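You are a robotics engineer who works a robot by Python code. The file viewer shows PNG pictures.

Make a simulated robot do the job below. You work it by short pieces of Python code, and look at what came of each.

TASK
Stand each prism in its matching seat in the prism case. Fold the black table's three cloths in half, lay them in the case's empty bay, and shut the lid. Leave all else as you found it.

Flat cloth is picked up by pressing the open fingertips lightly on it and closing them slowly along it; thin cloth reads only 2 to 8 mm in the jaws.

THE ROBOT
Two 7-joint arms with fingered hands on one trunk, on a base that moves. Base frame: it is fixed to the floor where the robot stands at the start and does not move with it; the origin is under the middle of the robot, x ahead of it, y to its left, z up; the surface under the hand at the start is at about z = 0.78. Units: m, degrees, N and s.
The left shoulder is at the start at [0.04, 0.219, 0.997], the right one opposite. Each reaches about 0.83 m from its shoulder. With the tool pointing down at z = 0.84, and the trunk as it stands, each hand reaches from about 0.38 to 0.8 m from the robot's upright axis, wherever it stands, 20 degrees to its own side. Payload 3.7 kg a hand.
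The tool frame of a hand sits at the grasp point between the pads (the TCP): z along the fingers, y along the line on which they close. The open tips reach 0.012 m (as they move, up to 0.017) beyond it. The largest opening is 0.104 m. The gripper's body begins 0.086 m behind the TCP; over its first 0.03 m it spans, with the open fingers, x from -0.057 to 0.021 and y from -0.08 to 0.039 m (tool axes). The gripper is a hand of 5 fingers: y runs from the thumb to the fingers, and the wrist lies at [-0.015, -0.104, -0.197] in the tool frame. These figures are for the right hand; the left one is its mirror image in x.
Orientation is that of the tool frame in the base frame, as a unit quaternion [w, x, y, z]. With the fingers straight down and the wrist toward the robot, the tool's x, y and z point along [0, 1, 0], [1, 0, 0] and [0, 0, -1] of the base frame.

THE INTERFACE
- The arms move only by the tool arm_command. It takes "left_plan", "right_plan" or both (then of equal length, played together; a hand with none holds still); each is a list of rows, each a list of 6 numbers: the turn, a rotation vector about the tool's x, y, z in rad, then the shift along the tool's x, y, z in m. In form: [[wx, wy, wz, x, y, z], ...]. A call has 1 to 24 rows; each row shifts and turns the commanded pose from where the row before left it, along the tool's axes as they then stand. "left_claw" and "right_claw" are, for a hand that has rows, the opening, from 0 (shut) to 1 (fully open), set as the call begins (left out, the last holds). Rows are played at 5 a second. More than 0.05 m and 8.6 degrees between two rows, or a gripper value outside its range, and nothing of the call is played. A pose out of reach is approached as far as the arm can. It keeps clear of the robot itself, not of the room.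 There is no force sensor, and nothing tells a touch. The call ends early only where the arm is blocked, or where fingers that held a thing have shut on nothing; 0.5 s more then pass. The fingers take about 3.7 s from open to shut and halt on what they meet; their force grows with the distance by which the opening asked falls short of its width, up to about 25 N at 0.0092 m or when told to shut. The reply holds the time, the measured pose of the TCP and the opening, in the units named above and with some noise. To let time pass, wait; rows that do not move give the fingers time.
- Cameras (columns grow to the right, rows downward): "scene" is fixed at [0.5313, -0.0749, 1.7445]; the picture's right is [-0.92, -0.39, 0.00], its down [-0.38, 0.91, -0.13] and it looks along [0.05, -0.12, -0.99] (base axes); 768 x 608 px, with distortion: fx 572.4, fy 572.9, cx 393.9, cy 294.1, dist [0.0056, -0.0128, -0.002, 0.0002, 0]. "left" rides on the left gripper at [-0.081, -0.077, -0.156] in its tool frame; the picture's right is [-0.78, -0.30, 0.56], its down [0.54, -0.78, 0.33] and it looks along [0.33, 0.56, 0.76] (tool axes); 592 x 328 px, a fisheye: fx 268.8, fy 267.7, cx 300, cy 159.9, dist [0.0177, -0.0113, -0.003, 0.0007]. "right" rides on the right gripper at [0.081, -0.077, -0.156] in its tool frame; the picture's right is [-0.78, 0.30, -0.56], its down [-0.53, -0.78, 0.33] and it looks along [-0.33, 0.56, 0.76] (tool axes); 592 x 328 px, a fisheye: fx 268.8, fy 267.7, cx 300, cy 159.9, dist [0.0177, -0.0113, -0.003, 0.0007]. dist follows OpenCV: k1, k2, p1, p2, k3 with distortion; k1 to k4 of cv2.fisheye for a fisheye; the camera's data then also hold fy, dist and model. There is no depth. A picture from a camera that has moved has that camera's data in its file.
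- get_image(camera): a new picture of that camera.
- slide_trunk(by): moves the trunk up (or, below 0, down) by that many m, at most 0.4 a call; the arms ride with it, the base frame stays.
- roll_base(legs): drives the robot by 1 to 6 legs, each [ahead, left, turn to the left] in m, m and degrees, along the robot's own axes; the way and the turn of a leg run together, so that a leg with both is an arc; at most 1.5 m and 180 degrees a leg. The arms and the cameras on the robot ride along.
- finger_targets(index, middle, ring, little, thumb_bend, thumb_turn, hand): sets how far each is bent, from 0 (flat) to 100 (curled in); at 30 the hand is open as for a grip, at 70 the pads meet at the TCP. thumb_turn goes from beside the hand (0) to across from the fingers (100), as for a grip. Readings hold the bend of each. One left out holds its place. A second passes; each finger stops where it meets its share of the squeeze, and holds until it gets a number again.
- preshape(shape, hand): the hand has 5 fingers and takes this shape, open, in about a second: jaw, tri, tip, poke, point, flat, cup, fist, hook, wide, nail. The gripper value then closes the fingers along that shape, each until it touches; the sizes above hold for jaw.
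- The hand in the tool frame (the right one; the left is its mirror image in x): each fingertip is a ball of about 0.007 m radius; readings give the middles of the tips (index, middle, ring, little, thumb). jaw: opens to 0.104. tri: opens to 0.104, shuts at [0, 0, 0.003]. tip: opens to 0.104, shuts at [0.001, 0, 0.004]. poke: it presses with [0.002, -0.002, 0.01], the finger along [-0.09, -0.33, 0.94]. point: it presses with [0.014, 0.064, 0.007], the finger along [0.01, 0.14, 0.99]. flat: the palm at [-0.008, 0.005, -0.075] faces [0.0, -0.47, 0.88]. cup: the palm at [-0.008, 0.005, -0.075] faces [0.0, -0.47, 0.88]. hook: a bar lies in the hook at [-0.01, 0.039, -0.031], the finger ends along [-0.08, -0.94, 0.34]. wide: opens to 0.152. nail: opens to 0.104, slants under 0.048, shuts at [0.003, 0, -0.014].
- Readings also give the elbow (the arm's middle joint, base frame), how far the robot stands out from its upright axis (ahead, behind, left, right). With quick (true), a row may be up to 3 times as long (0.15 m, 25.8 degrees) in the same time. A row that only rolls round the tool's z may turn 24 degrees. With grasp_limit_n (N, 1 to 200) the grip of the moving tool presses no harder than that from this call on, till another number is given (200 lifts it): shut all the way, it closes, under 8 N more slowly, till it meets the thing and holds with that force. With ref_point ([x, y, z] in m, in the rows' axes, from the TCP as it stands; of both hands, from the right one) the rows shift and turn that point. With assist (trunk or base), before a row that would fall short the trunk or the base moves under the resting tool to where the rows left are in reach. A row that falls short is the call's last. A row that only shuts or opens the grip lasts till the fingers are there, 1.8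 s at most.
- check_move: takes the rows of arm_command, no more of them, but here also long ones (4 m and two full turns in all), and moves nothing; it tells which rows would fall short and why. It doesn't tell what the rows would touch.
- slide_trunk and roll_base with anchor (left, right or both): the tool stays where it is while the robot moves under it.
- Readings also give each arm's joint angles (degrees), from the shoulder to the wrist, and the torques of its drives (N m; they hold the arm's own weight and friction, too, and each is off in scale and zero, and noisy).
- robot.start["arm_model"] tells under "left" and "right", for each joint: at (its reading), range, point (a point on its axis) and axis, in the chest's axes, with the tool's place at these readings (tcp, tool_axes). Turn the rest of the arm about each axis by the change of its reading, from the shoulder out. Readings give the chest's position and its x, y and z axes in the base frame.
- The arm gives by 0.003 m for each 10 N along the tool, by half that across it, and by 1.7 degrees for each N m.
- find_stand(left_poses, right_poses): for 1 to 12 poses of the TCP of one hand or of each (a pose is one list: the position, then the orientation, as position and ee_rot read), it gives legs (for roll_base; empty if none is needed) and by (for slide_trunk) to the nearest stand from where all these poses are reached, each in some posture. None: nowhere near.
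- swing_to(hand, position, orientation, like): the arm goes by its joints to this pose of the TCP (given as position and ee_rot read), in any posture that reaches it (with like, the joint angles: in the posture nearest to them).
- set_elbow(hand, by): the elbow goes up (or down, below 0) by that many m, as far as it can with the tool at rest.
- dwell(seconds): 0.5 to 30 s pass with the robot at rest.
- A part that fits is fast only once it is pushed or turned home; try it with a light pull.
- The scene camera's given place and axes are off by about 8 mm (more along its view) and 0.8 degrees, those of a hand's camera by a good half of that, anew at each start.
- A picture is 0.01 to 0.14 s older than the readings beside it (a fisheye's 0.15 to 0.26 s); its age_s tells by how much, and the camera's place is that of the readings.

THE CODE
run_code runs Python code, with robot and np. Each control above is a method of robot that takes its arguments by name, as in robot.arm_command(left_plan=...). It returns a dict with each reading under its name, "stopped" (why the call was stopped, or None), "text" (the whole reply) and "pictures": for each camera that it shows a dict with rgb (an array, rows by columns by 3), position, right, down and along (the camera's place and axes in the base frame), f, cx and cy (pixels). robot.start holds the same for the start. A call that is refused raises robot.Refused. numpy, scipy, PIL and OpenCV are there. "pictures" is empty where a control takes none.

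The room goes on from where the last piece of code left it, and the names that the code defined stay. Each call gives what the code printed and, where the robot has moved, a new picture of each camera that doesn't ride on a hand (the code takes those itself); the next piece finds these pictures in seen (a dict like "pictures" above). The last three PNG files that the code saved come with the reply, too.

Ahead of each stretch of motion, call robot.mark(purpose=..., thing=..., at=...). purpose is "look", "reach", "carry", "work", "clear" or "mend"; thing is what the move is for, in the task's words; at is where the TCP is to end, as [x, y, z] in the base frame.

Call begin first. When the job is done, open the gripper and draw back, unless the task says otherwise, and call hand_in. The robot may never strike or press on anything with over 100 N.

Request:
begin()

```text
The code runs in /workdir/runs/start0.
time_s: 0.0
left_position: [0.5113, 0.1266, 1.054]
left_ee_rot: [-0.001, 0.706, 0.708, 0.002]
left_opening: 0.1037
left_shape: jaw
left_bend: [30.0, 30.0, 30.0, 30.0, 30.0, 97.0]
left_fingertips: [[-0.0061, 0.0584, 0.003], [0.0107, 0.0586, 0.0035], [0.0277, 0.06, 0.0001], [0.0425, 0.0576, -0.0185], [0.0008, -0.0587, 0.0021]]
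left_joint angles: [114.5, 32.8, -75.1, 92.1, 79.4, -98.4, 57.2]
left_joint torques: [15.68, -0.25, 3.81, -1.74, -0.73, 0.58, -0.1]
left_elbow: [0.2899, 0.3749, 1.1168]
right_position: [0.4189, -0.2646, 1.1182]
right_ee_rot: [-0.002, 0.708, 0.706, -0.001]
right_opening: 0.1037
right_shape: jaw
right_bend: [30.0, 30.0, 30.0, 30.0, 30.0, 97.0]
right_fingertips: [[0.0061, 0.0582, 0.0028], [-0.0111, 0.0592, 0.0045], [-0.0278, 0.0593, 0.0005], [-0.0433, 0.0566, -0.0193], [0.0, -0.0586, 0.0016]]
right_joint angles: [-4.9, 136.5, 38.0, 99.3, 121.6, -73.1, 35.5]
right_joint torques: [6.37, 6.04, 3.57, -4.75, -0.41, 0.7, -0.03]
right_elbow: [0.076, -0.4292, 1.2329]
trunk travel left (down, up): [-0.234, 0.237]
robot x, y, heading: [0.001, 0.0002, 0.2]
stands out: [0.59, 0.42, 0.44, 0.51]
chest position: [0.001, -0.0005, 0.9966]
chest axes: [[1.0, 0.0, -0.0009], [0.0, 1.0, 0.0005], [0.0009, -0.0005, 1.0]]
at 0 s; pictures: scene
```

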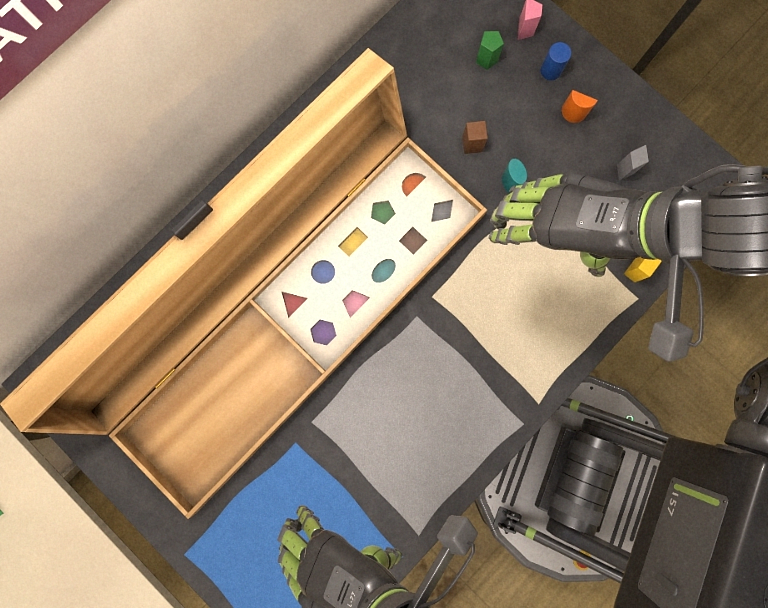

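```python
import cv2, json
from PIL import Image
print(robot.start.keys())
for k,v in robot.start.items():
    if k not in('pictures','text'): print(k, v)
P={}
for c in ['scene','left','right']:
    r=robot.get_image(camera=c)
    p=r['pictures'][c]; P[c]=p
    print(c,{k:v for k,v in p.items() if k!='rgb'})
    im=Image.fromarray(p['rgb']); im=im.resize((im.width*2,im.height*2),Image.LANCZOS); im.save(f'{c}0.png')
```

```text
dict_keys(['stopped', 'text', 'time_s', 'left_position', 'left_ee_rot', 'left_opening', 'left_shape', 'left_bend', 'left_fingertips', 'left_joint angles', 'left_joint torques', 'left_elbow', 'right_position', 'right_ee_rot', 'right_opening', 'right_shape', 'right_bend', 'right_fingertips', 'right_joint angles', 'right_joint torques', 'right_elbow', 'trunk travel left (down, up)', 'robot x, y, heading', 'stands out', 'chest position', 'chest axes', 'pictures', 'arm_model'])
stopped None
time_s 0.0
left_position [0.5113, 0.1266, 1.054]
left_ee_rot [-0.001, 0.706, 0.708, 0.002]
left_opening 0.1037
left_shape jaw
left_bend [30.0, 30.0, 30.0, 30.0, 30.0, 97.0]
left_fingertips [[-0.0061, 0.0584, 0.003], [0.0107, 0.0586, 0.0035], [0.0277, 0.06, 0.0001], [0.0425, 0.0576, -0.0185], [0.0008, -0.0587, 0.0021]]
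left_joint angles [114.5, 32.8, -75.1, 92.1, 79.4, -98.4, 57.2]
left_joint torques [15.68, -0.25, 3.81, -1.74, -0.73, 0.58, -0.1]
left_elbow [0.2899, 0.3749, 1.1168]
right_position [0.4189, -0.2646, 1.1182]
right_ee_rot [-0.002, 0.708, 0.706, -0.001]
right_opening 0.1037
right_shape jaw
right_bend [30.0, 30.0, 30.0, 30.0, 30.0, 97.0]
right_fingertips [[0.0061, 0.0582, 0.0028], [-0.0111, 0.0592, 0.0045], [-0.0278, 0.0593, 0.0005], [-0.0433, 0.0566, -0.0193], [0.0, -0.0586, 0.0016]]
right_joint angles [-4.9, 136.5, 38.0, 99.3, 121.6, -73.1, 35.5]
right_joint torques [6.37, 6.04, 3.57, -4.75, -0.41, 0.7, -0.03]
right_elbow [0.076, -0.4292, 1.2329]
trunk travel left (down, up) [-0.234, 0.237]
robot x, y, heading [0.001, 0.0002, 0.2]
stands out [0.59, 0.42, 0.44, 0.51]
chest position [0.001, -0.0005, 0.9966]
chest axes [[1.0, 0.0, -0.0009], [0.0, 1.0, 0.0005], [0.0009, -0.0005, 1.0]]
arm_model {'left': {'at': [114.52, 32.76, -75.14, 92.12, 79.44, -98.43, 57.23], 'range': [[-66.0, 170.0], [-23.0, 147.0], [-147.0, 147.0], [2.0, 144.0], [-164.0, 164.0], [-115.0, 115.0], [-172.0, 172.0]], 'point': [[0.0391, 0.1512, 0.0005], [0.0391, 0.2197, 0.0005], [0.1119, 0.2712, 0.0338], [0.2891, 0.3751, 0.1204], [0.3365, 0.3074, 0.1687], [0.4043, 0.1417, 0.2559], [0.4376, 0.142, 0.2121]], 'axis': [[0.0, -1.0, 0.0005], [-0.4159, 0.0005, 0.9094], [-0.7648, -0.5413, -0.3494], [0.5281, -0.2161, -0.8212], [-0.3405, 0.832, -0.4379], [-0.668, -0.5418, -0.5101], [-0.6046, -0.0045, 0.7965]], 'slides': [False, False, False, False, False, False, False], 'tcp': [0.5095, 0.1277, 0.059], 'tool_axes': [[-0.0032, 1.0, 0.0031], [1.0, 0.0032, 0.0035], [0.0035, 0.0031, -1.0]]}, 'right': {'at': [-4.9, 136.48, 38.03, 99.34, 121.59, -73.09, 35.51], 'range': [[-66.0, 170.0], [-23.0, 147.0], [-147.0, 147.0], [2.0,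 144.0], [-164.0, 164.0], [-115.0, 115.0], [-172.0, 172.0]], 'point': [[0.0391, -0.1501, 0.0007], [0.0391, -0.2186, 0.0007], [0.0449, -0.2841, 0.0695], [0.075, -0.4279, 0.2372], [0.1538, -0.3883, 0.2745], [0.3131, -0.2782, 0.321], [0.346, -0.2783, 0.277]], 'axis': [[0.0, -1.0, 0.0005], [-0.9964, 0.0, 0.0845], [0.0613, -0.6882, 0.723], [-0.568, 0.5716, 0.5922], [0.7999, 0.5527, 0.2337], [0.4625, -0.816, 0.3467], [0.5985, -0.0011, -0.8011]], 'slides': [False, False, False, False, False, False, False], 'tcp': [0.4167, -0.2634, 0.1234], 'tool_axes': [[0.0035, 1.0, 0.0012], [1.0, -0.0035, -0.0041], [-0.0041, 0.0012, -1.0]]}}
scene {'position': array([ 0.5313, -0.0749,  1.7445]), 'right': array([-0.9229, -0.3851,  0.    ]), 'down': array([-0.3816,  0.9146, -0.1336]), 'along': array([ 0.0514, -0.1233, -0.991 ]), 'f': 572.4, 'cx': 393.9, 'cy': 294.1, 'fy': 572.9, 'dist': array([ 0.0056, -0.0128, -0.002 ,  0.0002,  0.    ]), 'model': 'radial', 'age_s': 0.109}
left {'position': array([0.4331, 0.0452, 1.21  ]), 'right': array([-0.2931, -0.7735, -0.562 ]), 'down': array([-0.7787,  0.5342, -0.3291]), 'along': array([ 0.5548,  0.3411, -0.7589]), 'f': 268.8, 'cx': 300.0, 'cy': 159.9, 'fy': 267.7, 'dist': array([ 0.0177, -0.0113, -0.003 ,  0.0007]), 'model': 'fisheye', 'age_s': 0.224}
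right {'position': array([ 0.3418, -0.1829,  1.2742]), 'right': array([ 0.2978, -0.7795,  0.5511]), 'down': array([-0.7808, -0.531 , -0.3291]), 'along': array([ 0.5492, -0.3323, -0.7668]), 'f': 268.8, 'cx': 300.0, 'cy': 159.9, 'fy': 267.7, 'dist': array([ 0.0177, -0.0113, -0.003 ,  0.0007]), 'model': 'fisheye', 'age_s': 0.23}
at 0 s; pictures: scene0.png, left0.png, right0.png
```

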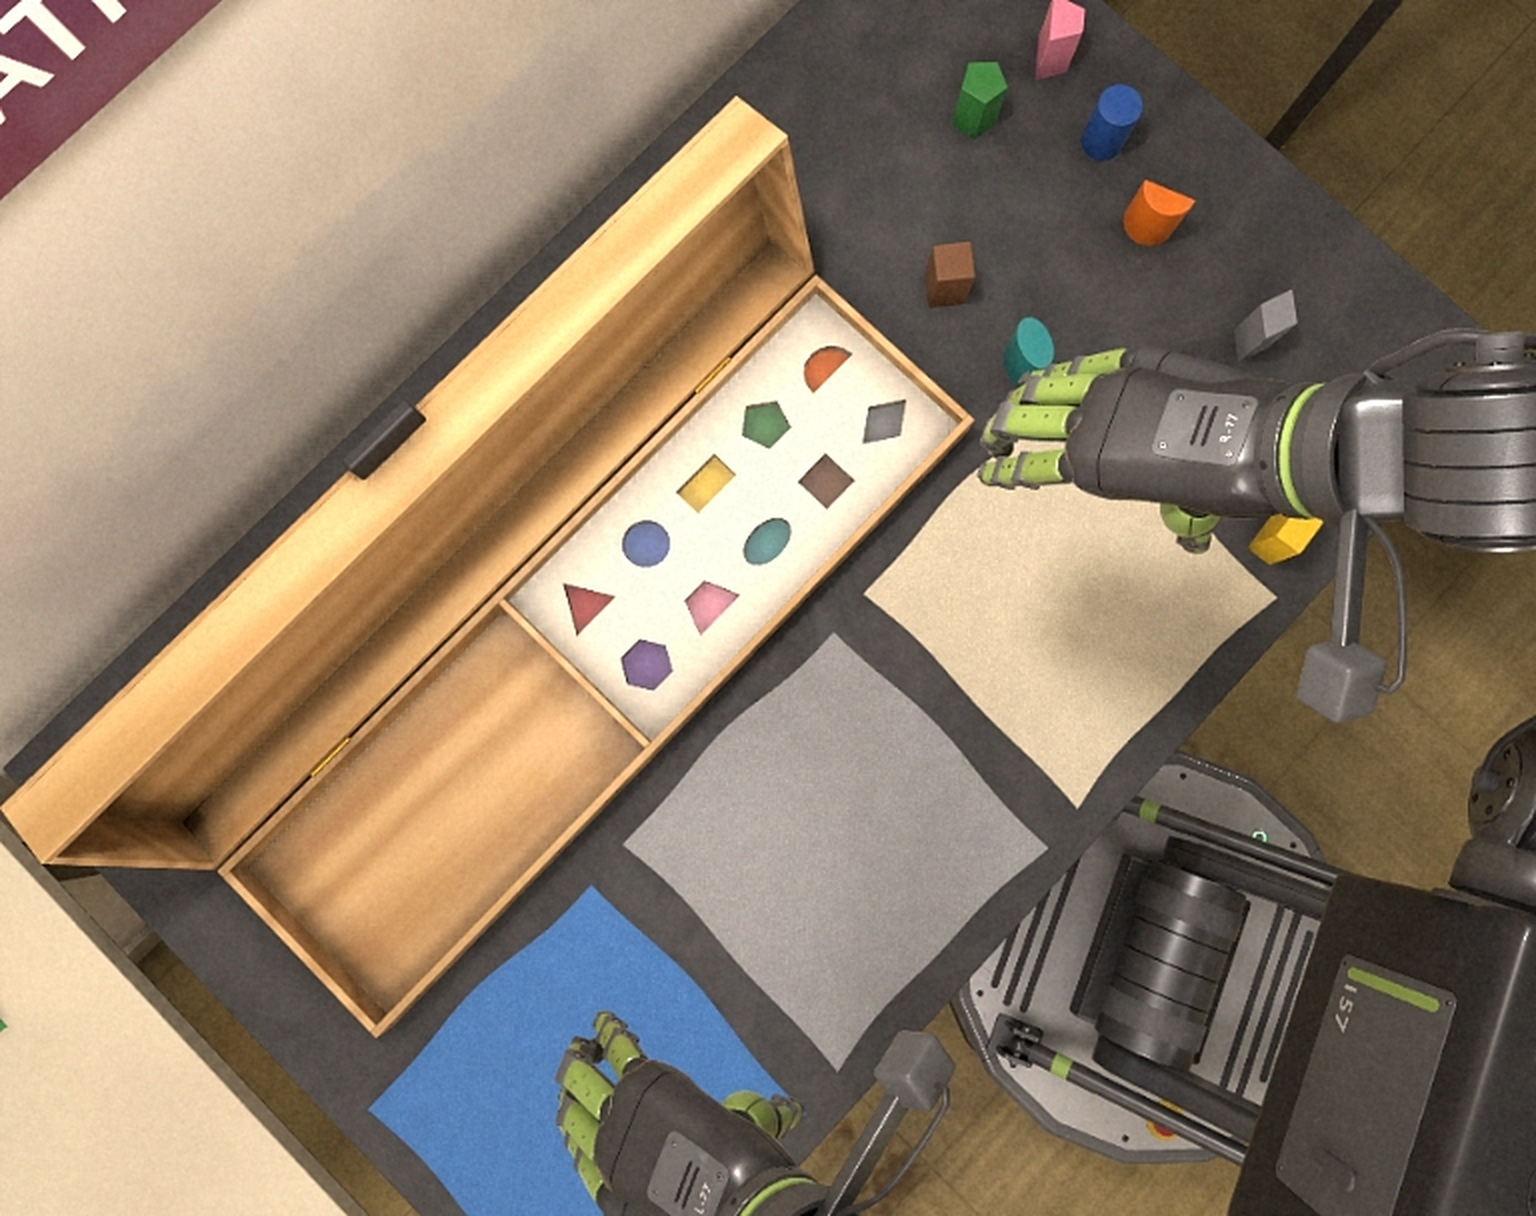

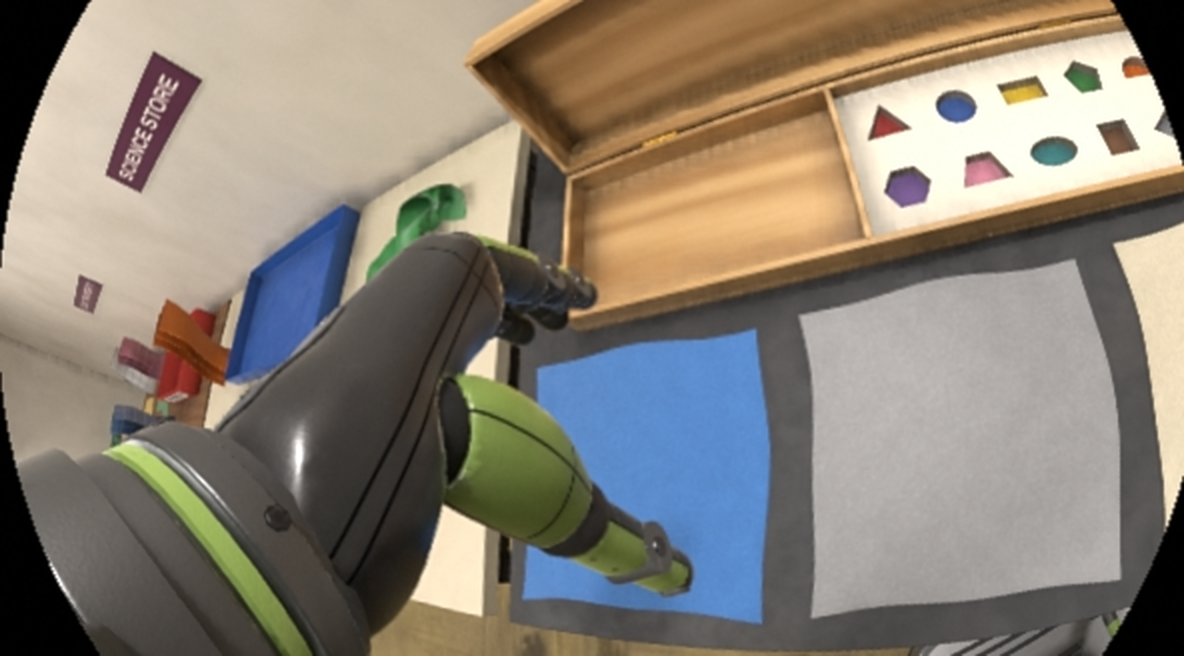

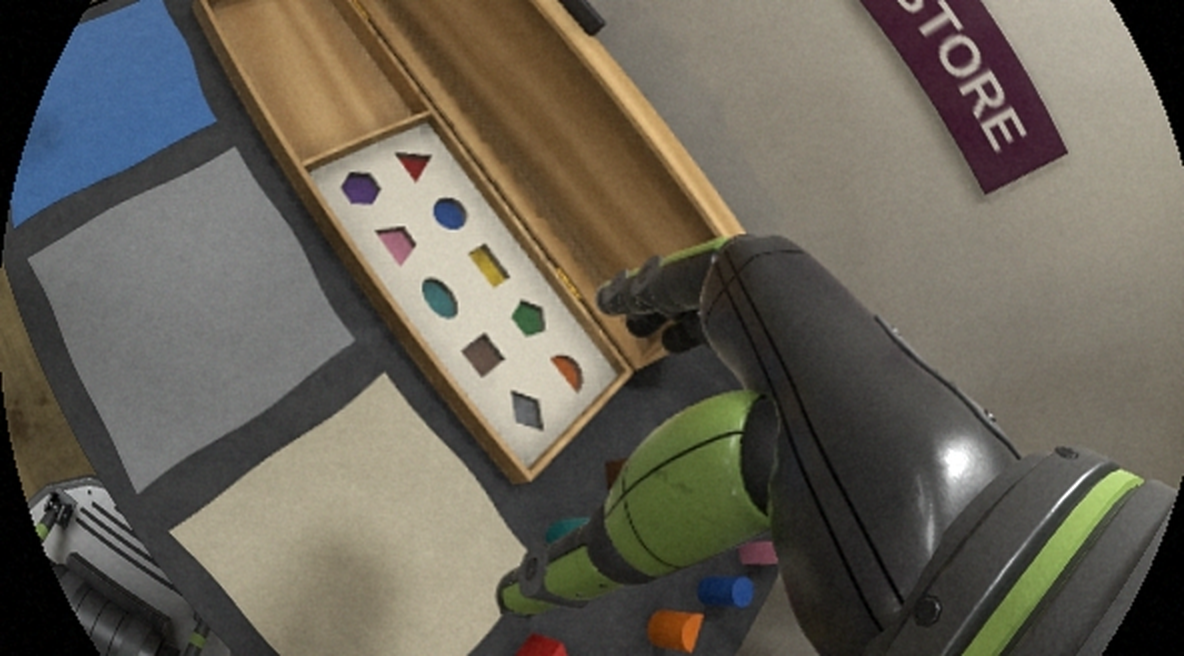

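```python
from scipy.spatial.transform import Rotation as Rot
from scipy.optimize import least_squares
import copy, time
np.set_printoptions(precision=4,suppress=True,linewidth=160)
def grab(c,n=6):
    acc=None
    for i in range(n):
        r=robot.get_image(camera=c); p=r['pictures'][c]
        if acc is None: acc=p['rgb'].astype(float); ps=[p]
        else: acc+=p['rgb']; ps.append(p)
    q=dict(ps[-1]); q['rgb']=np.clip(acc/n,0,255).astype(np.uint8); q['f32']=(acc/n).astype(np.float32)
    for k in['position','right','down','along']: q[k]=np.mean([np.array(x[k]) for x in ps],0)
    q['name']=c; q['read']={k:v for k,v in r.items() if k not in('pictures','text')}
    return q
def camR(p):
    M=np.array([p['right'],p['down'],p['along']]).T
    U,S,Vt=np.linalg.svd(M); return U@Vt
def proj(p,X):
    X=np.asarray(X,float); sh=X.shape[:-1]; X=X.reshape(-1,3)
    c=(X-p['position'])@camR(p); d=p['dist']
    if p['model']=='fisheye':
        r=np.hypot(c[:,0],c[:,1]); th=np.arctan2(r,c[:,2]); t2=th*th
        td=th*(1+d[0]*t2+d[1]*t2**2+d[2]*t2**3+d[3]*t2**4)
        s=td/np.maximum(r,1e-12); x=c[:,0]*s; y=c[:,1]*s
        bad=th>1.35; x[bad]=1e3
    else:
        a=c[:,0]/c[:,2]; b=c[:,1]/c[:,2]; r2=a*a+b*b
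        k=1+d[0]*r2+d[1]*r2**2+d[4]*r2**3
        x=a*k+2*d[2]*a*b+d[3]*(r2+2*a*a); y=b*k+d[2]*(r2+2*b*b)+2*d[3]*a*b
    return np.stack([p['f']*x+p['cx'],p['fy']*y+p['cy']],-1).reshape(sh+(2,))
def ray(p,uv):
    uv=np.asarray(uv,float).reshape(-1,2); d=p['dist']
    x=(uv[:,0]-p['cx'])/p['f']; y=(uv[:,1]-p['cy'])/p['fy']
    if p['model']=='fisheye':
        td=np.hypot(x,y); th=td.copy()
        for i in range(20):
            t2=th*th; th=td/(1+d[0]*t2+d[1]*t2**2+d[2]*t2**3+d[3]*t2**4)
        s=np.sin(th)/np.maximum(td,1e-12); c=np.stack([x*s,y*s,np.cos(th)],-1)
    else:
        a,b=x.copy(),y.copy()
        for i in range(20):
            r2=a*a+b*b; k=1+d[0]*r2+d[1]*r2**2+d[4]*r2**3
            a,b=(x-2*d[2]*a*b-d[3]*(r2+2*a*a))/k,(y-d[2]*(r2+2*b*b)-2*d[3]*a*b)/k
        c=np.stack([a,b,np.ones_like(a)],-1); c/=np.linalg.norm(c,axis=1,keepdims=True)
    return c@camR(p).T
def onz(p,uv,z):
    r=ray(p,uv); t=(z-p['position'][2])/r[:,2]; return p['position']+r*t[:,None]
def tri(obs):
    A=np.zeros((3,3)); b=np.zeros(3)
    for p,uv in obs:
        r=ray(p,uv)[0]; M=np.eye(3)-np.outer(r,r); A+=M; b+=M@p['position']
    X=np.linalg.solve(A,b); return X,[proj(p,X)-np.array(uv) for p,uv in obs]
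def ortho(p,z,x0,x1,y0,y1,res=0.001,grid=0.05):
    xs=np.arange(x1,x0,-res); ys=np.arange(y1,y0,-res)
    Xg,Yg=np.meshgrid(xs,ys,indexing='ij'); uv=proj(p,np.stack([Xg,Yg,np.full_like(Xg,z)],-1)).astype(np.float32)
    im=cv2.remap(p['rgb'],uv[...,0],uv[...,1],cv2.INTER_CUBIC)
    if grid:
        ov=im.copy()
        for x in np.arange(np.ceil(x0/grid)*grid,x1,grid):
            r=int(round((x1-x)/res)); cv2.line(ov,(0,r),(im.shape[1],r),(0,255,255),1); cv2.putText(im,f'{x:.2f}',(2,r-2),0,0.4,(255,255,0),1);cv2.putText(ov,f'{x:.2f}',(2,r-2),0,0.4,(255,255,0),1)
        for y in np.arange(np.ceil(y0/grid)*grid,y1,grid):
            c=int(round((y1-y)/res)); cv2.line(ov,(c,0),(c,im.shape[0]),(0,255,255),1); cv2.putText(im,f'{y:.2f}',(c+2,12),0,0.4,(255,255,0),1);cv2.putText(ov,f'{y:.2f}',(c+2,12),0,0.4,(255,255,0),1)
        im=cv2.addWeighted(im,0.75,ov,0.25,0)
    return im
def save(n,im): Image.fromarray(im).save(n)
def crop(p,u0,v0,u1,v1,s=6,grid=10,im=None):
    im=p['rgb'] if im is None else im
    M=np.array([[s,0,-u0*s],[0,s,-v0*s]],float)
    o=cv2.warpAffine(im,M,(int((u1-u0)*s),int((v1-v0)*s)),flags=cv2.INTER_CUBIC)
    if grid:
        for u in range(int(np.ceil(u0/grid))*grid,int(u1),grid):
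            c=int((u-u0)*s); cv2.line(o,(c,0),(c,6),(0,255,255),1); cv2.putText(o,str(u),(c-10,18),0,0.35,(0,255,255),1)
        for v in range(int(np.ceil(v0/grid))*grid,int(v1),grid):
            r=int((v-v0)*s); cv2.line(o,(0,r),(6,r),(0,255,255),1); cv2.putText(o,str(v),(8,r+4),0,0.35,(0,255,255),1)
    return o
t=time.time()
S0=grab('scene',12); L0=grab('left',12); R0=grab('right',12)
print(time.time()-t, R0['read']['time_s'])
save('o.png',ortho(S0,0.78,0.0,1.15,-0.85,0.45,0.001,0.1))
save('c1.png',crop(S0,440,0,680,290,5))
save('c2.png',crop(S0,240,125,500,385,5))
```

```text
Traceback (most recent call last):
  File "code2", line 79, in <module>
    print(time.time()-t, R0['read']['time_s'])
                         ~~~~~~~~~~^^^^^^^^^^
KeyError: 'time_s'
at 0 s; pictures: none, as the robot has not moved
```

```python
print(R0['read'].keys(), S0['f32'].std())
save('o.png',ortho(S0,0.78,0.0,1.15,-0.85,0.45,0.001,0.1))
save('c1.png',crop(S0,440,0,680,290,4))
save('c2.png',crop(S0,240,125,500,385,4))
a=robot.get_image(camera='scene')['pictures']['scene']['rgb'].astype(float); b=robot.get_image(camera='scene')['pictures']['scene']['rgb'].astype(float); print((a-b).std())
```

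```text
dict_keys(['stopped', 'taken']) 61.18526
3.629888409247292
at 0 s; pictures: o.png, c1.png, c2.png
```

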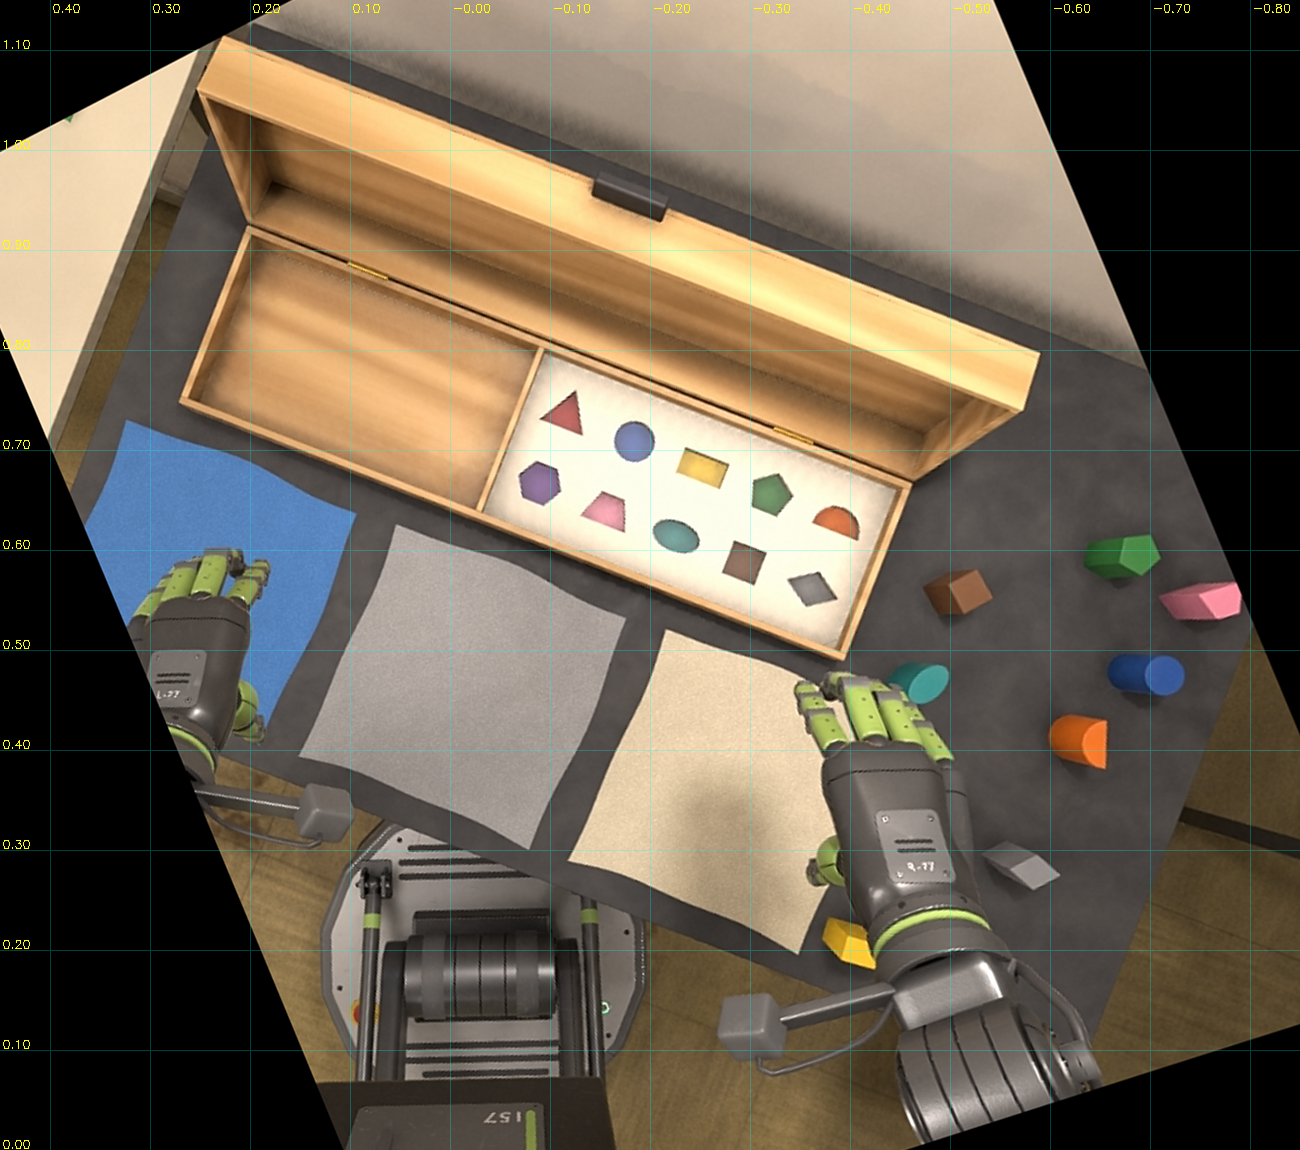

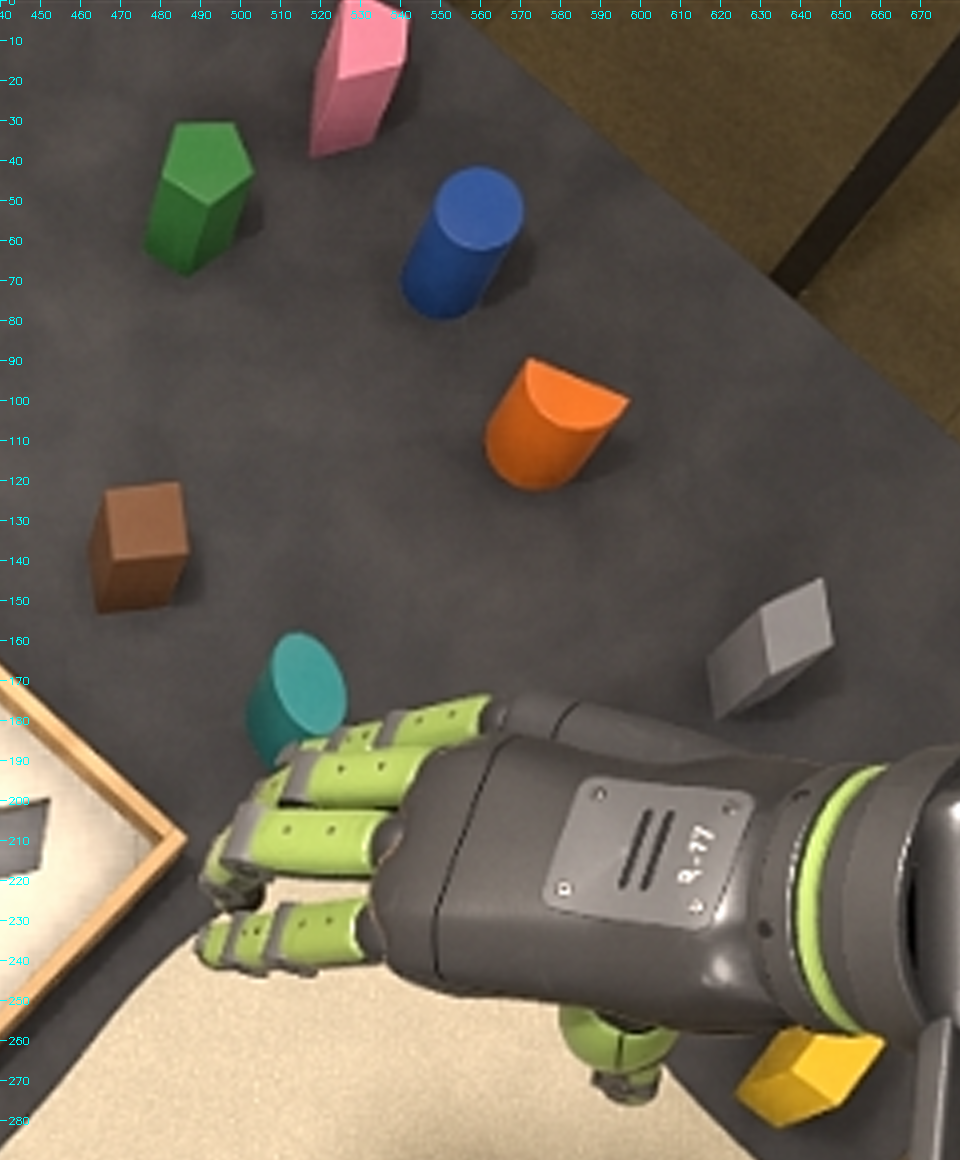

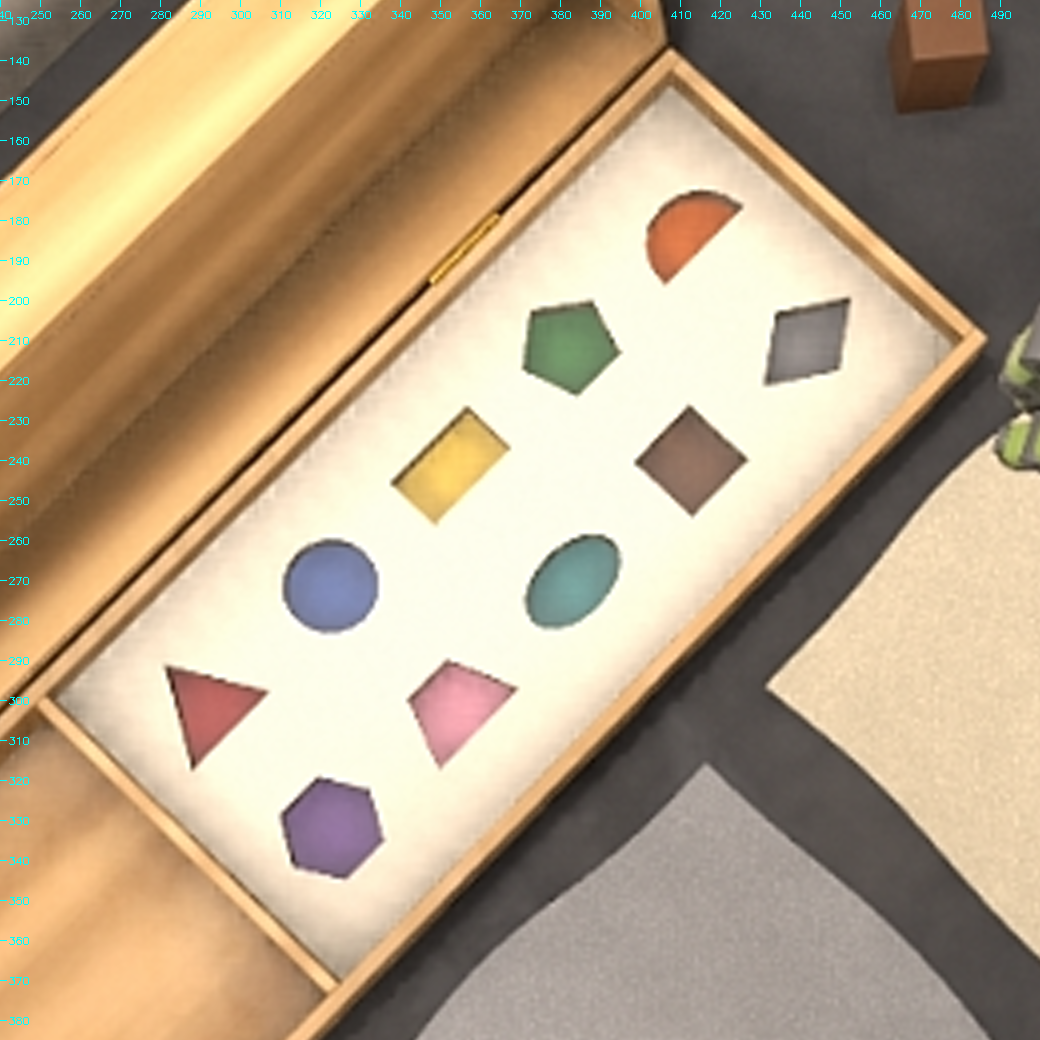

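```python
save('a.png',crop(R0,130,40,330,250,5))
save('b.png',crop(L0,390,10,592,150,6))
save('c.png',crop(R0,230,200,420,328,6))
```

```text
at 0 s; pictures: a.png, b.png, c.png
```

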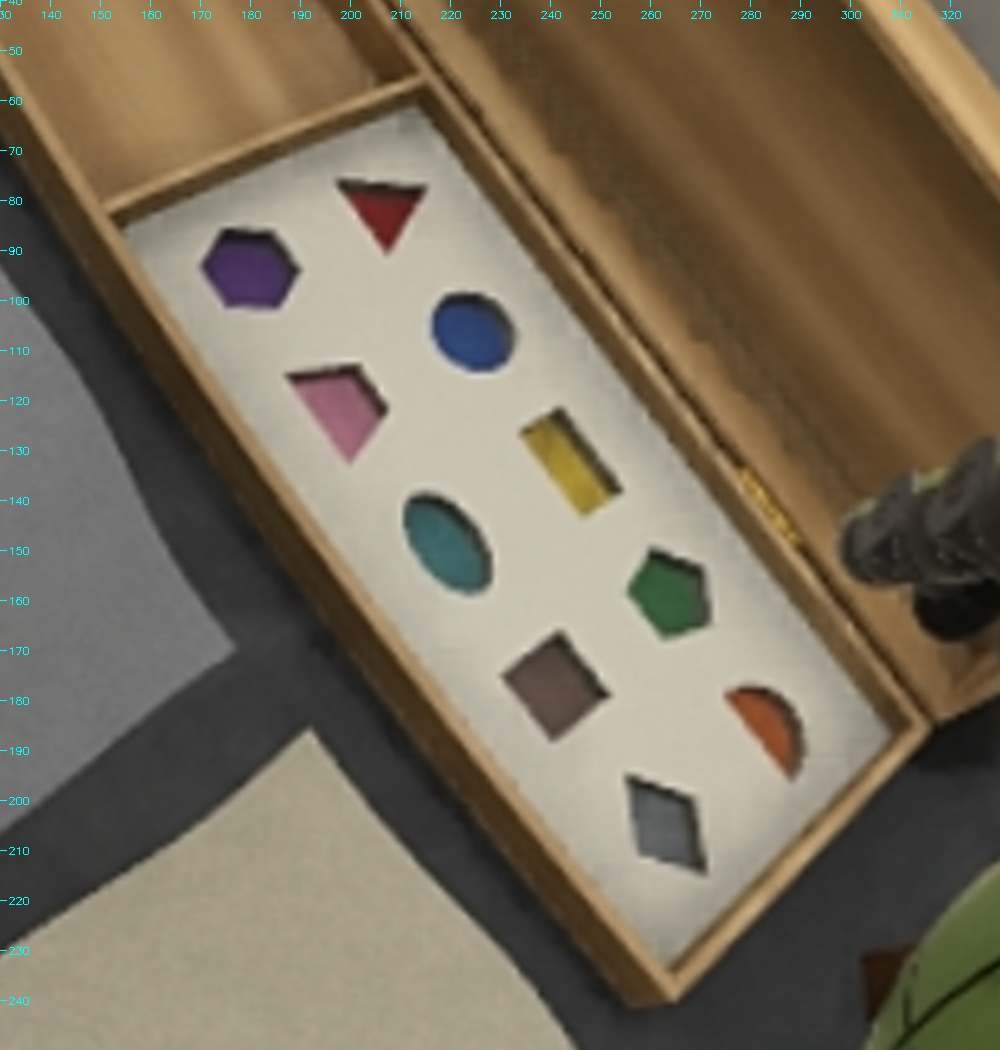

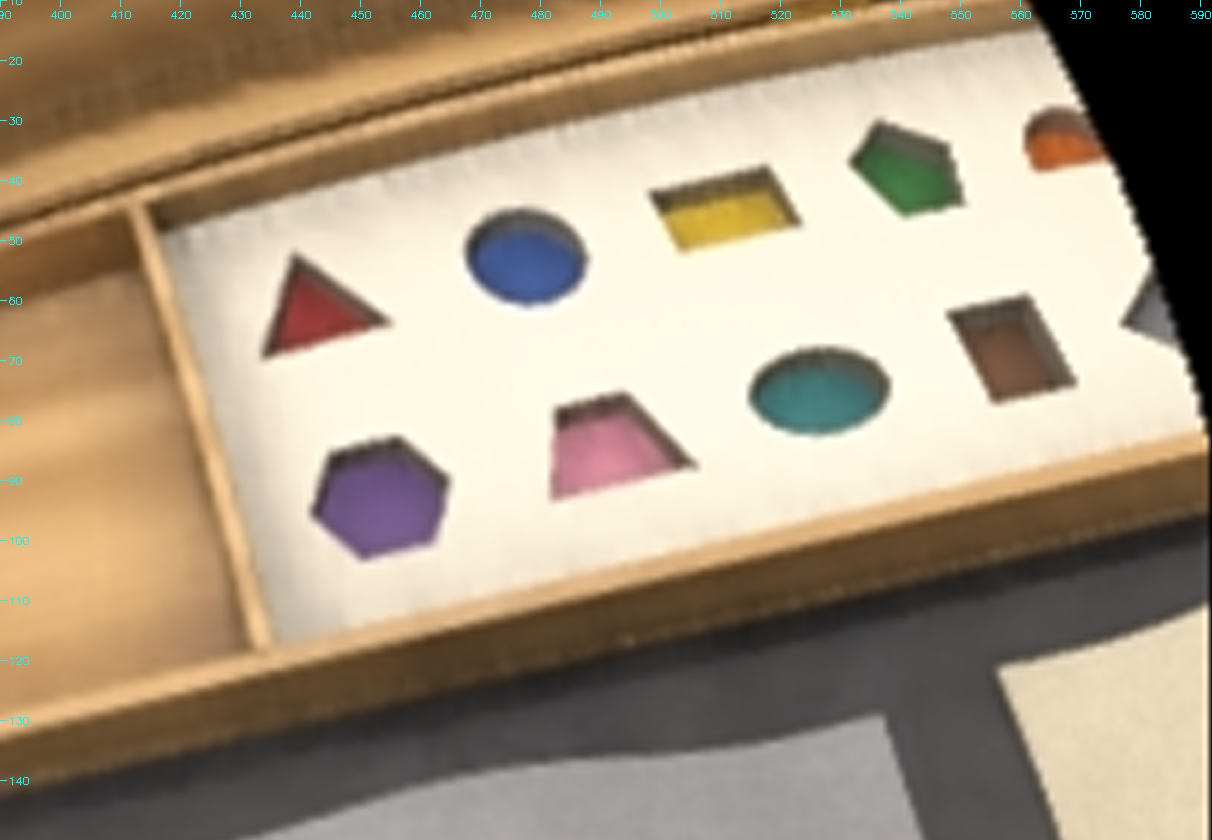

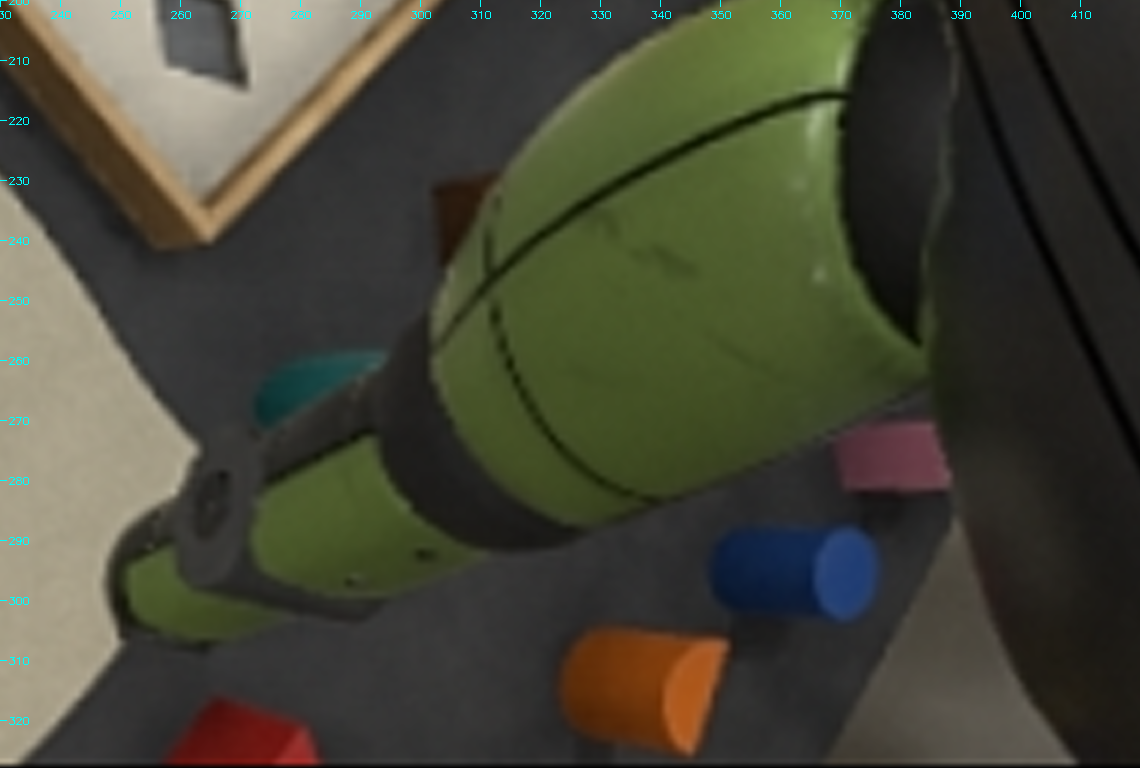

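```python
s_=lambda x,y:(240+x/4,125+y/4)
r_=lambda x,y:(130+x/5,40+y/5)
l_=lambda x,y:(390+x/6,10+y/6)
h_=lambda x,y:(x/2-0.25,y/2-0.25)
pts={
'Ta':dict(s=s_(165,665),r=r_(428,185),l=l_(295,253)),
'Tl':dict(s=s_(192,770),r=r_(335,178),l=l_(262,359)),
'Tr':dict(s=s_(268,692),r=r_(387,256),l=l_(393,324)),
'Pl':dict(s=s_(440,769),r=r_(286,375),l=l_(551,499)),
'Pr':dict(s=s_(518,688),r=r_(351,463),l=l_(697,467)),
'Yfl':dict(s=s_(390,483),r=r_(561,406),l=l_(649,190)),
'Yfr':dict(s=s_(467,406),r=r_(623,491),l=l_(768,165)),
'Ynr':dict(s=s_(511,447),r=r_(583,518),l=l_(802,225)),
'Ynl':dict(s=s_(435,525),r=r_(519,432),l=l_(682,253)),
'Bfl':dict(s=s_(635,461),r=r_(560,630),l=l_(946,311)),
'Bfr':dict(s=s_(689,405),r=r_(611,694),l=l_(1029,294)),
'Bnr':dict(s=s_(748,460),r=r_(553,742),l=l_(1077,384)),
'Bnl':dict(s=s_(693,516),r=r_(501,676),l=l_(994,404)),
'Gl':dict(s=s_(765,385),r=r_(626,774),l=l_(1121,323)),
'Gr':dict(s=s_(851,297),r=r_(708,875)),
'Ol':dict(s=s_(665,284),r=r_(724,694)),
'Or':dict(s=s_(743,206),r=r_(793,781)),
'c_nr':dict(s=s_(988,339),r=r_(678,1001)),
'c_fr':dict(s=s_(671,46),r=r_(932,725)),
'c_nl':dict(s=h_(376,1037),l=h_(566,321)),
'c_div':dict(s=s_(335,988),r=r_(108,212),l=l_(261,651)),
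'c_divf':dict(s=s_(42,702),r=r_(424,80),l=l_(137,204)),
'beige_fl':dict(s=s_(765,688),r=r_(311,729),l=l_(996,667)),
'grey_fr':dict(s=s_(706,762),r=r_(238,650),l=l_(883,714)),
'grey_fl':dict(s=h_(623,845),r=h_(236,147),l=h_(800,314)),
'grey_nl':dict(s=h_(838,1072),r=h_(28,259),l=h_(812,618)),
'grey_nr':dict(s=h_(1048,848),r=h_(137,493),l=h_(1120,579)),
'beige_nl':dict(s=h_(1078,808),r=h_(170,531)),
'blue_fr':dict(s=h_(593,885),r=h_(217,121),l=h_(756,330)),
'blue_fl':dict(s=h_(369,1109),l=h_(538,367)),
'or_a':dict(s=(440+529/4,357/4),r=(230+728/6,200+639/6)),
'or_b':dict(s=(440+630/4,400/4),r=(230+692/6,200+756/6)),
'blue_top':dict(s=(440+479/4,208/4),r=(230+845/6,200+574/6)),
'lid_l':dict(s=h_(44,863),l=h_(467,63)),
}
def adj(p,d):
    q=dict(p); R=Rot.from_rotvec(d[3:6]).as_matrix()@camR(p)
    q['position']=np.array(p['position'])+d[:3]; q['right'],q['down'],q['along']=R.T; return q
cams={'s':S0,'r':R0,'l':L0}; names=list(pts)
X0=np.array([tri([(cams[c],uv) for c,uv in pts[n].items()])[0] for n in names])
plate=[i for i,n in enumerate(names) if n[0] in 'TPYBGO']; tab=[i for i,n in enumerate(names) if n.split('_')[0] in('beige','grey','blue') and n!='blue_top']
def res(v):
    C={c:adj(cams[c],v[6*i:6*i+6]) for i,c in enumerate('srl')}; X=v[18:].reshape(-1,3); o=[]
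    for n,x in zip(names,X):
        for c,uv in pts[n].items(): o+=list((proj(C[c],x)-uv)/0.35)
    o+=list(v[:3]/0.006)+list(v[3:6]/0.009)+list(v[6:9]/0.004)+list(v[9:12]/0.006)+list(v[12:15]/0.004)+list(v[15:18]/0.006)
    o+=list((X[plate,2]-X[plate,2].mean())/0.0002)+list((X[tab,2]-X[tab,2].mean())/0.0005)
    return np.array(o)
sol=least_squares(res,np.r_[np.zeros(18),X0.ravel()],loss='soft_l1',x_scale=0.01)
v=sol.x; print(v[:18].reshape(3,6)); X=v[18:].reshape(-1,3)
C={c:adj(cams[c],v[6*i:6*i+6]) for i,c in enumerate('srl')}
for n,x,x0 in zip(names,X,X0): print(n,x,x0,[np.round(proj(C[c],x)-uv,1) for c,uv in pts[n].items()])
```

```text
[[ 0.0049  0.0027  0.0003  0.0009  0.0119 -0.0197]
 [ 0.0018 -0.0001 -0.0001 -0.0082 -0.0028  0.0069]
 [-0.0061 -0.001   0.     -0.006   0.0128 -0.0027]]
Ta [ 0.7493 -0.1252  0.7911] [ 0.7593 -0.1232  0.7857] [array([-0.1,  0.3]), array([0. , 0.5]), array([-0. , -0.3])]
Tl [ 0.722  -0.0894  0.7911] [ 0.7304 -0.0873  0.7876] [array([-0. , -0.2]), array([-0.2,  0.3]), array([-0.2,  0.1])]
Tr [ 0.7048 -0.1307  0.7911] [ 0.7149 -0.1294  0.7836] [array([0. , 0.2]), array([ 0.2, -0.2]), array([ 0.2, -0. ])]
Pl [ 0.6259 -0.1276  0.7911] [ 0.6351 -0.1268  0.7828] [array([-0.1, -0. ]), array([-0. , -0.1]), array([0.1, 0.1])]
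Pr [ 0.6082 -0.1709  0.7911] [ 0.618  -0.1711  0.7806] [array([-0. ,  0.2]), array([-0.1,  0.4]), array([-0.1, -0.4])]
Yfl [ 0.6912 -0.2326  0.7911] [ 0.7027 -0.2336  0.7813] [array([ 0. , -0.1]), array([0.2, 0.1]), array([-0.2,  0.4])]
Yfr [ 0.6733 -0.2752  0.7911] [ 0.6863 -0.2783  0.7771] [array([-0. ,  0.1]), array([ 0.2, -0.3]), array([0.3, 0.1])]
Ynr [ 0.6494 -0.2655  0.7911] [ 0.6619 -0.2684  0.7769] [array([-0.1,  0.2]), array([ 0.1, -0. ]), array([ 0.3, -0.1])]
Ynl [ 0.6667 -0.2228  0.7911] [ 0.678  -0.2238  0.7806] [array([ 0., -0.]), array([-0. ,  0.2]), array([-0.2,  0. ])]
Bfl [ 0.598  -0.2795  0.7911] [ 0.6095 -0.2834  0.776 ] [array([0. , 0.1]), array([ 0.1, -0. ]), array([-0., -0.])]
Bfr [ 0.5854 -0.3107  0.7911] [ 0.5971 -0.316   0.7744] [array([0.1, 0.1]), array([0. , 0.1]), array([-0.1, -0.2])]
Bnr [ 0.5537 -0.2977  0.7911] [ 0.5644 -0.3028  0.7743] [array([-0.1,  0. ]), array([ 0.1, -0. ]), array([0.1, 0.1])]
Bnl [ 0.5663 -0.2666  0.7911] [ 0.577  -0.2706  0.7751] [array([0.1, 0.1]), array([ 0.1, -0.1]), array([-0. , -0.1])]
Gl [ 0.5585 -0.331   0.7911] [ 0.5697 -0.3373  0.7737] [array([ 0.1, -0. ]), array([ 0.1, -0.1]), array([-0.1,  0.1])]
Gr [ 0.5381 -0.3806  0.7911] [ 0.552  -0.3983  0.7421] [array([0., 0.]), array([ 0., -0.])]
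Ol [ 0.6145 -0.3563  0.7911] [ 0.6307 -0.3685  0.7521] [array([-0.1,  0.1]), array([0.1, 0.1])]
Or [ 0.596  -0.4011  0.7911] [ 0.6124 -0.4175  0.7483] [array([-0.1, -0. ]), array([-0.1,  0.1])]
c_nr [ 0.4781 -0.379   0.8115] [ 0.4884 -0.3997  0.7574] [array([ 0.2, -0.3]), array([-0.5, -0.3])]
c_fr [ 0.6487 -0.4485  0.8101] [ 0.6681 -0.4669  0.7695] [array([-0.1,  0.2]), array([0.3, 0.2])]
c_nl [0.744  0.2624 0.7987] [0.7382 0.2545 0.8246] [array([ 0. , -0.5]), array([-0.7,  0.4])]
c_div [ 0.6312 -0.0279  0.806 ] [ 0.6379 -0.0257  0.8034] [array([-0.5,  0.2]), array([-0.3,  0.1]), array([ 0.7, -0.2])]
c_divf [ 0.786  -0.092   0.8102] [ 0.7953 -0.0896  0.8062] [array([-0.1, -0. ]), array([ 0.1, -0.3]), array([0.3, 0.2])]
beige_fl [ 0.5115 -0.2126  0.7742] [ 0.5202 -0.215   0.7592] [array([ 0.1, -0.4]), array([-0.1, -0.2]), array([-0. ,  0.2])]
grey_fr [ 0.5228 -0.1729  0.774 ] [ 0.5317 -0.1742  0.7593] [array([0.3, 0.2]), array([-0. , -0.2]), array([ 0. , -0.3])]
grey_fl [0.6217 0.0566 0.7743] [0.6264 0.0584 0.7762] [array([-0. , -0.3]), array([-0.1, -0.1]), array([-0.1,  0.2])]
grey_nl [0.3896 0.1596 0.7742] [0.3943 0.1568 0.7825] [array([ 0.3, -0.3]), array([-0.3, -0. ]), array([-0.6, -0.1])]
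grey_nr [ 0.2914 -0.0699  0.7742] [ 0.2952 -0.0701  0.7656] [array([0.1, 0.1]), array([ 0.3, -0.1]), array([-0.,  0.])]
beige_nl [ 0.2795 -0.1103  0.7742] [ 0.2863 -0.1135  0.7961] [array([-0. , -0.2]), array([-0.2, -0. ])]
blue_fr [0.6323 0.0967 0.7743] [0.6355 0.0977 0.7805] [array([-0.3,  0.3]), array([-0.1,  0.7]), array([ 0.2, -0.3])]
blue_fl [0.7317 0.325  0.7743] [0.7241 0.3126 0.8065] [array([-0.1,  0.1]), array([0.4, 0.1])]
or_a [ 0.4178 -0.622   0.829 ] [ 0.4242 -0.6664  0.7708] [array([-0.,  0.]), array([0. , 0.1])]
or_b [ 0.3715 -0.62    0.829 ] [ 0.3734 -0.6669  0.7677] [array([ 0.1, -0. ]), array([-0.1, -0.1])]
blue_top [ 0.4595 -0.6796  0.8258] [ 0.4693 -0.7252  0.7716] [array([ 0.1, -0. ]), array([-0.1, -0.1])]
lid_l [0.9431 0.1751 0.9901] [0.9373 0.1758 1.0035] [array([ 0. , -0.1]), array([-0.1,  0.1])]
at 0 s; pictures: none, as the robot has not moved
```

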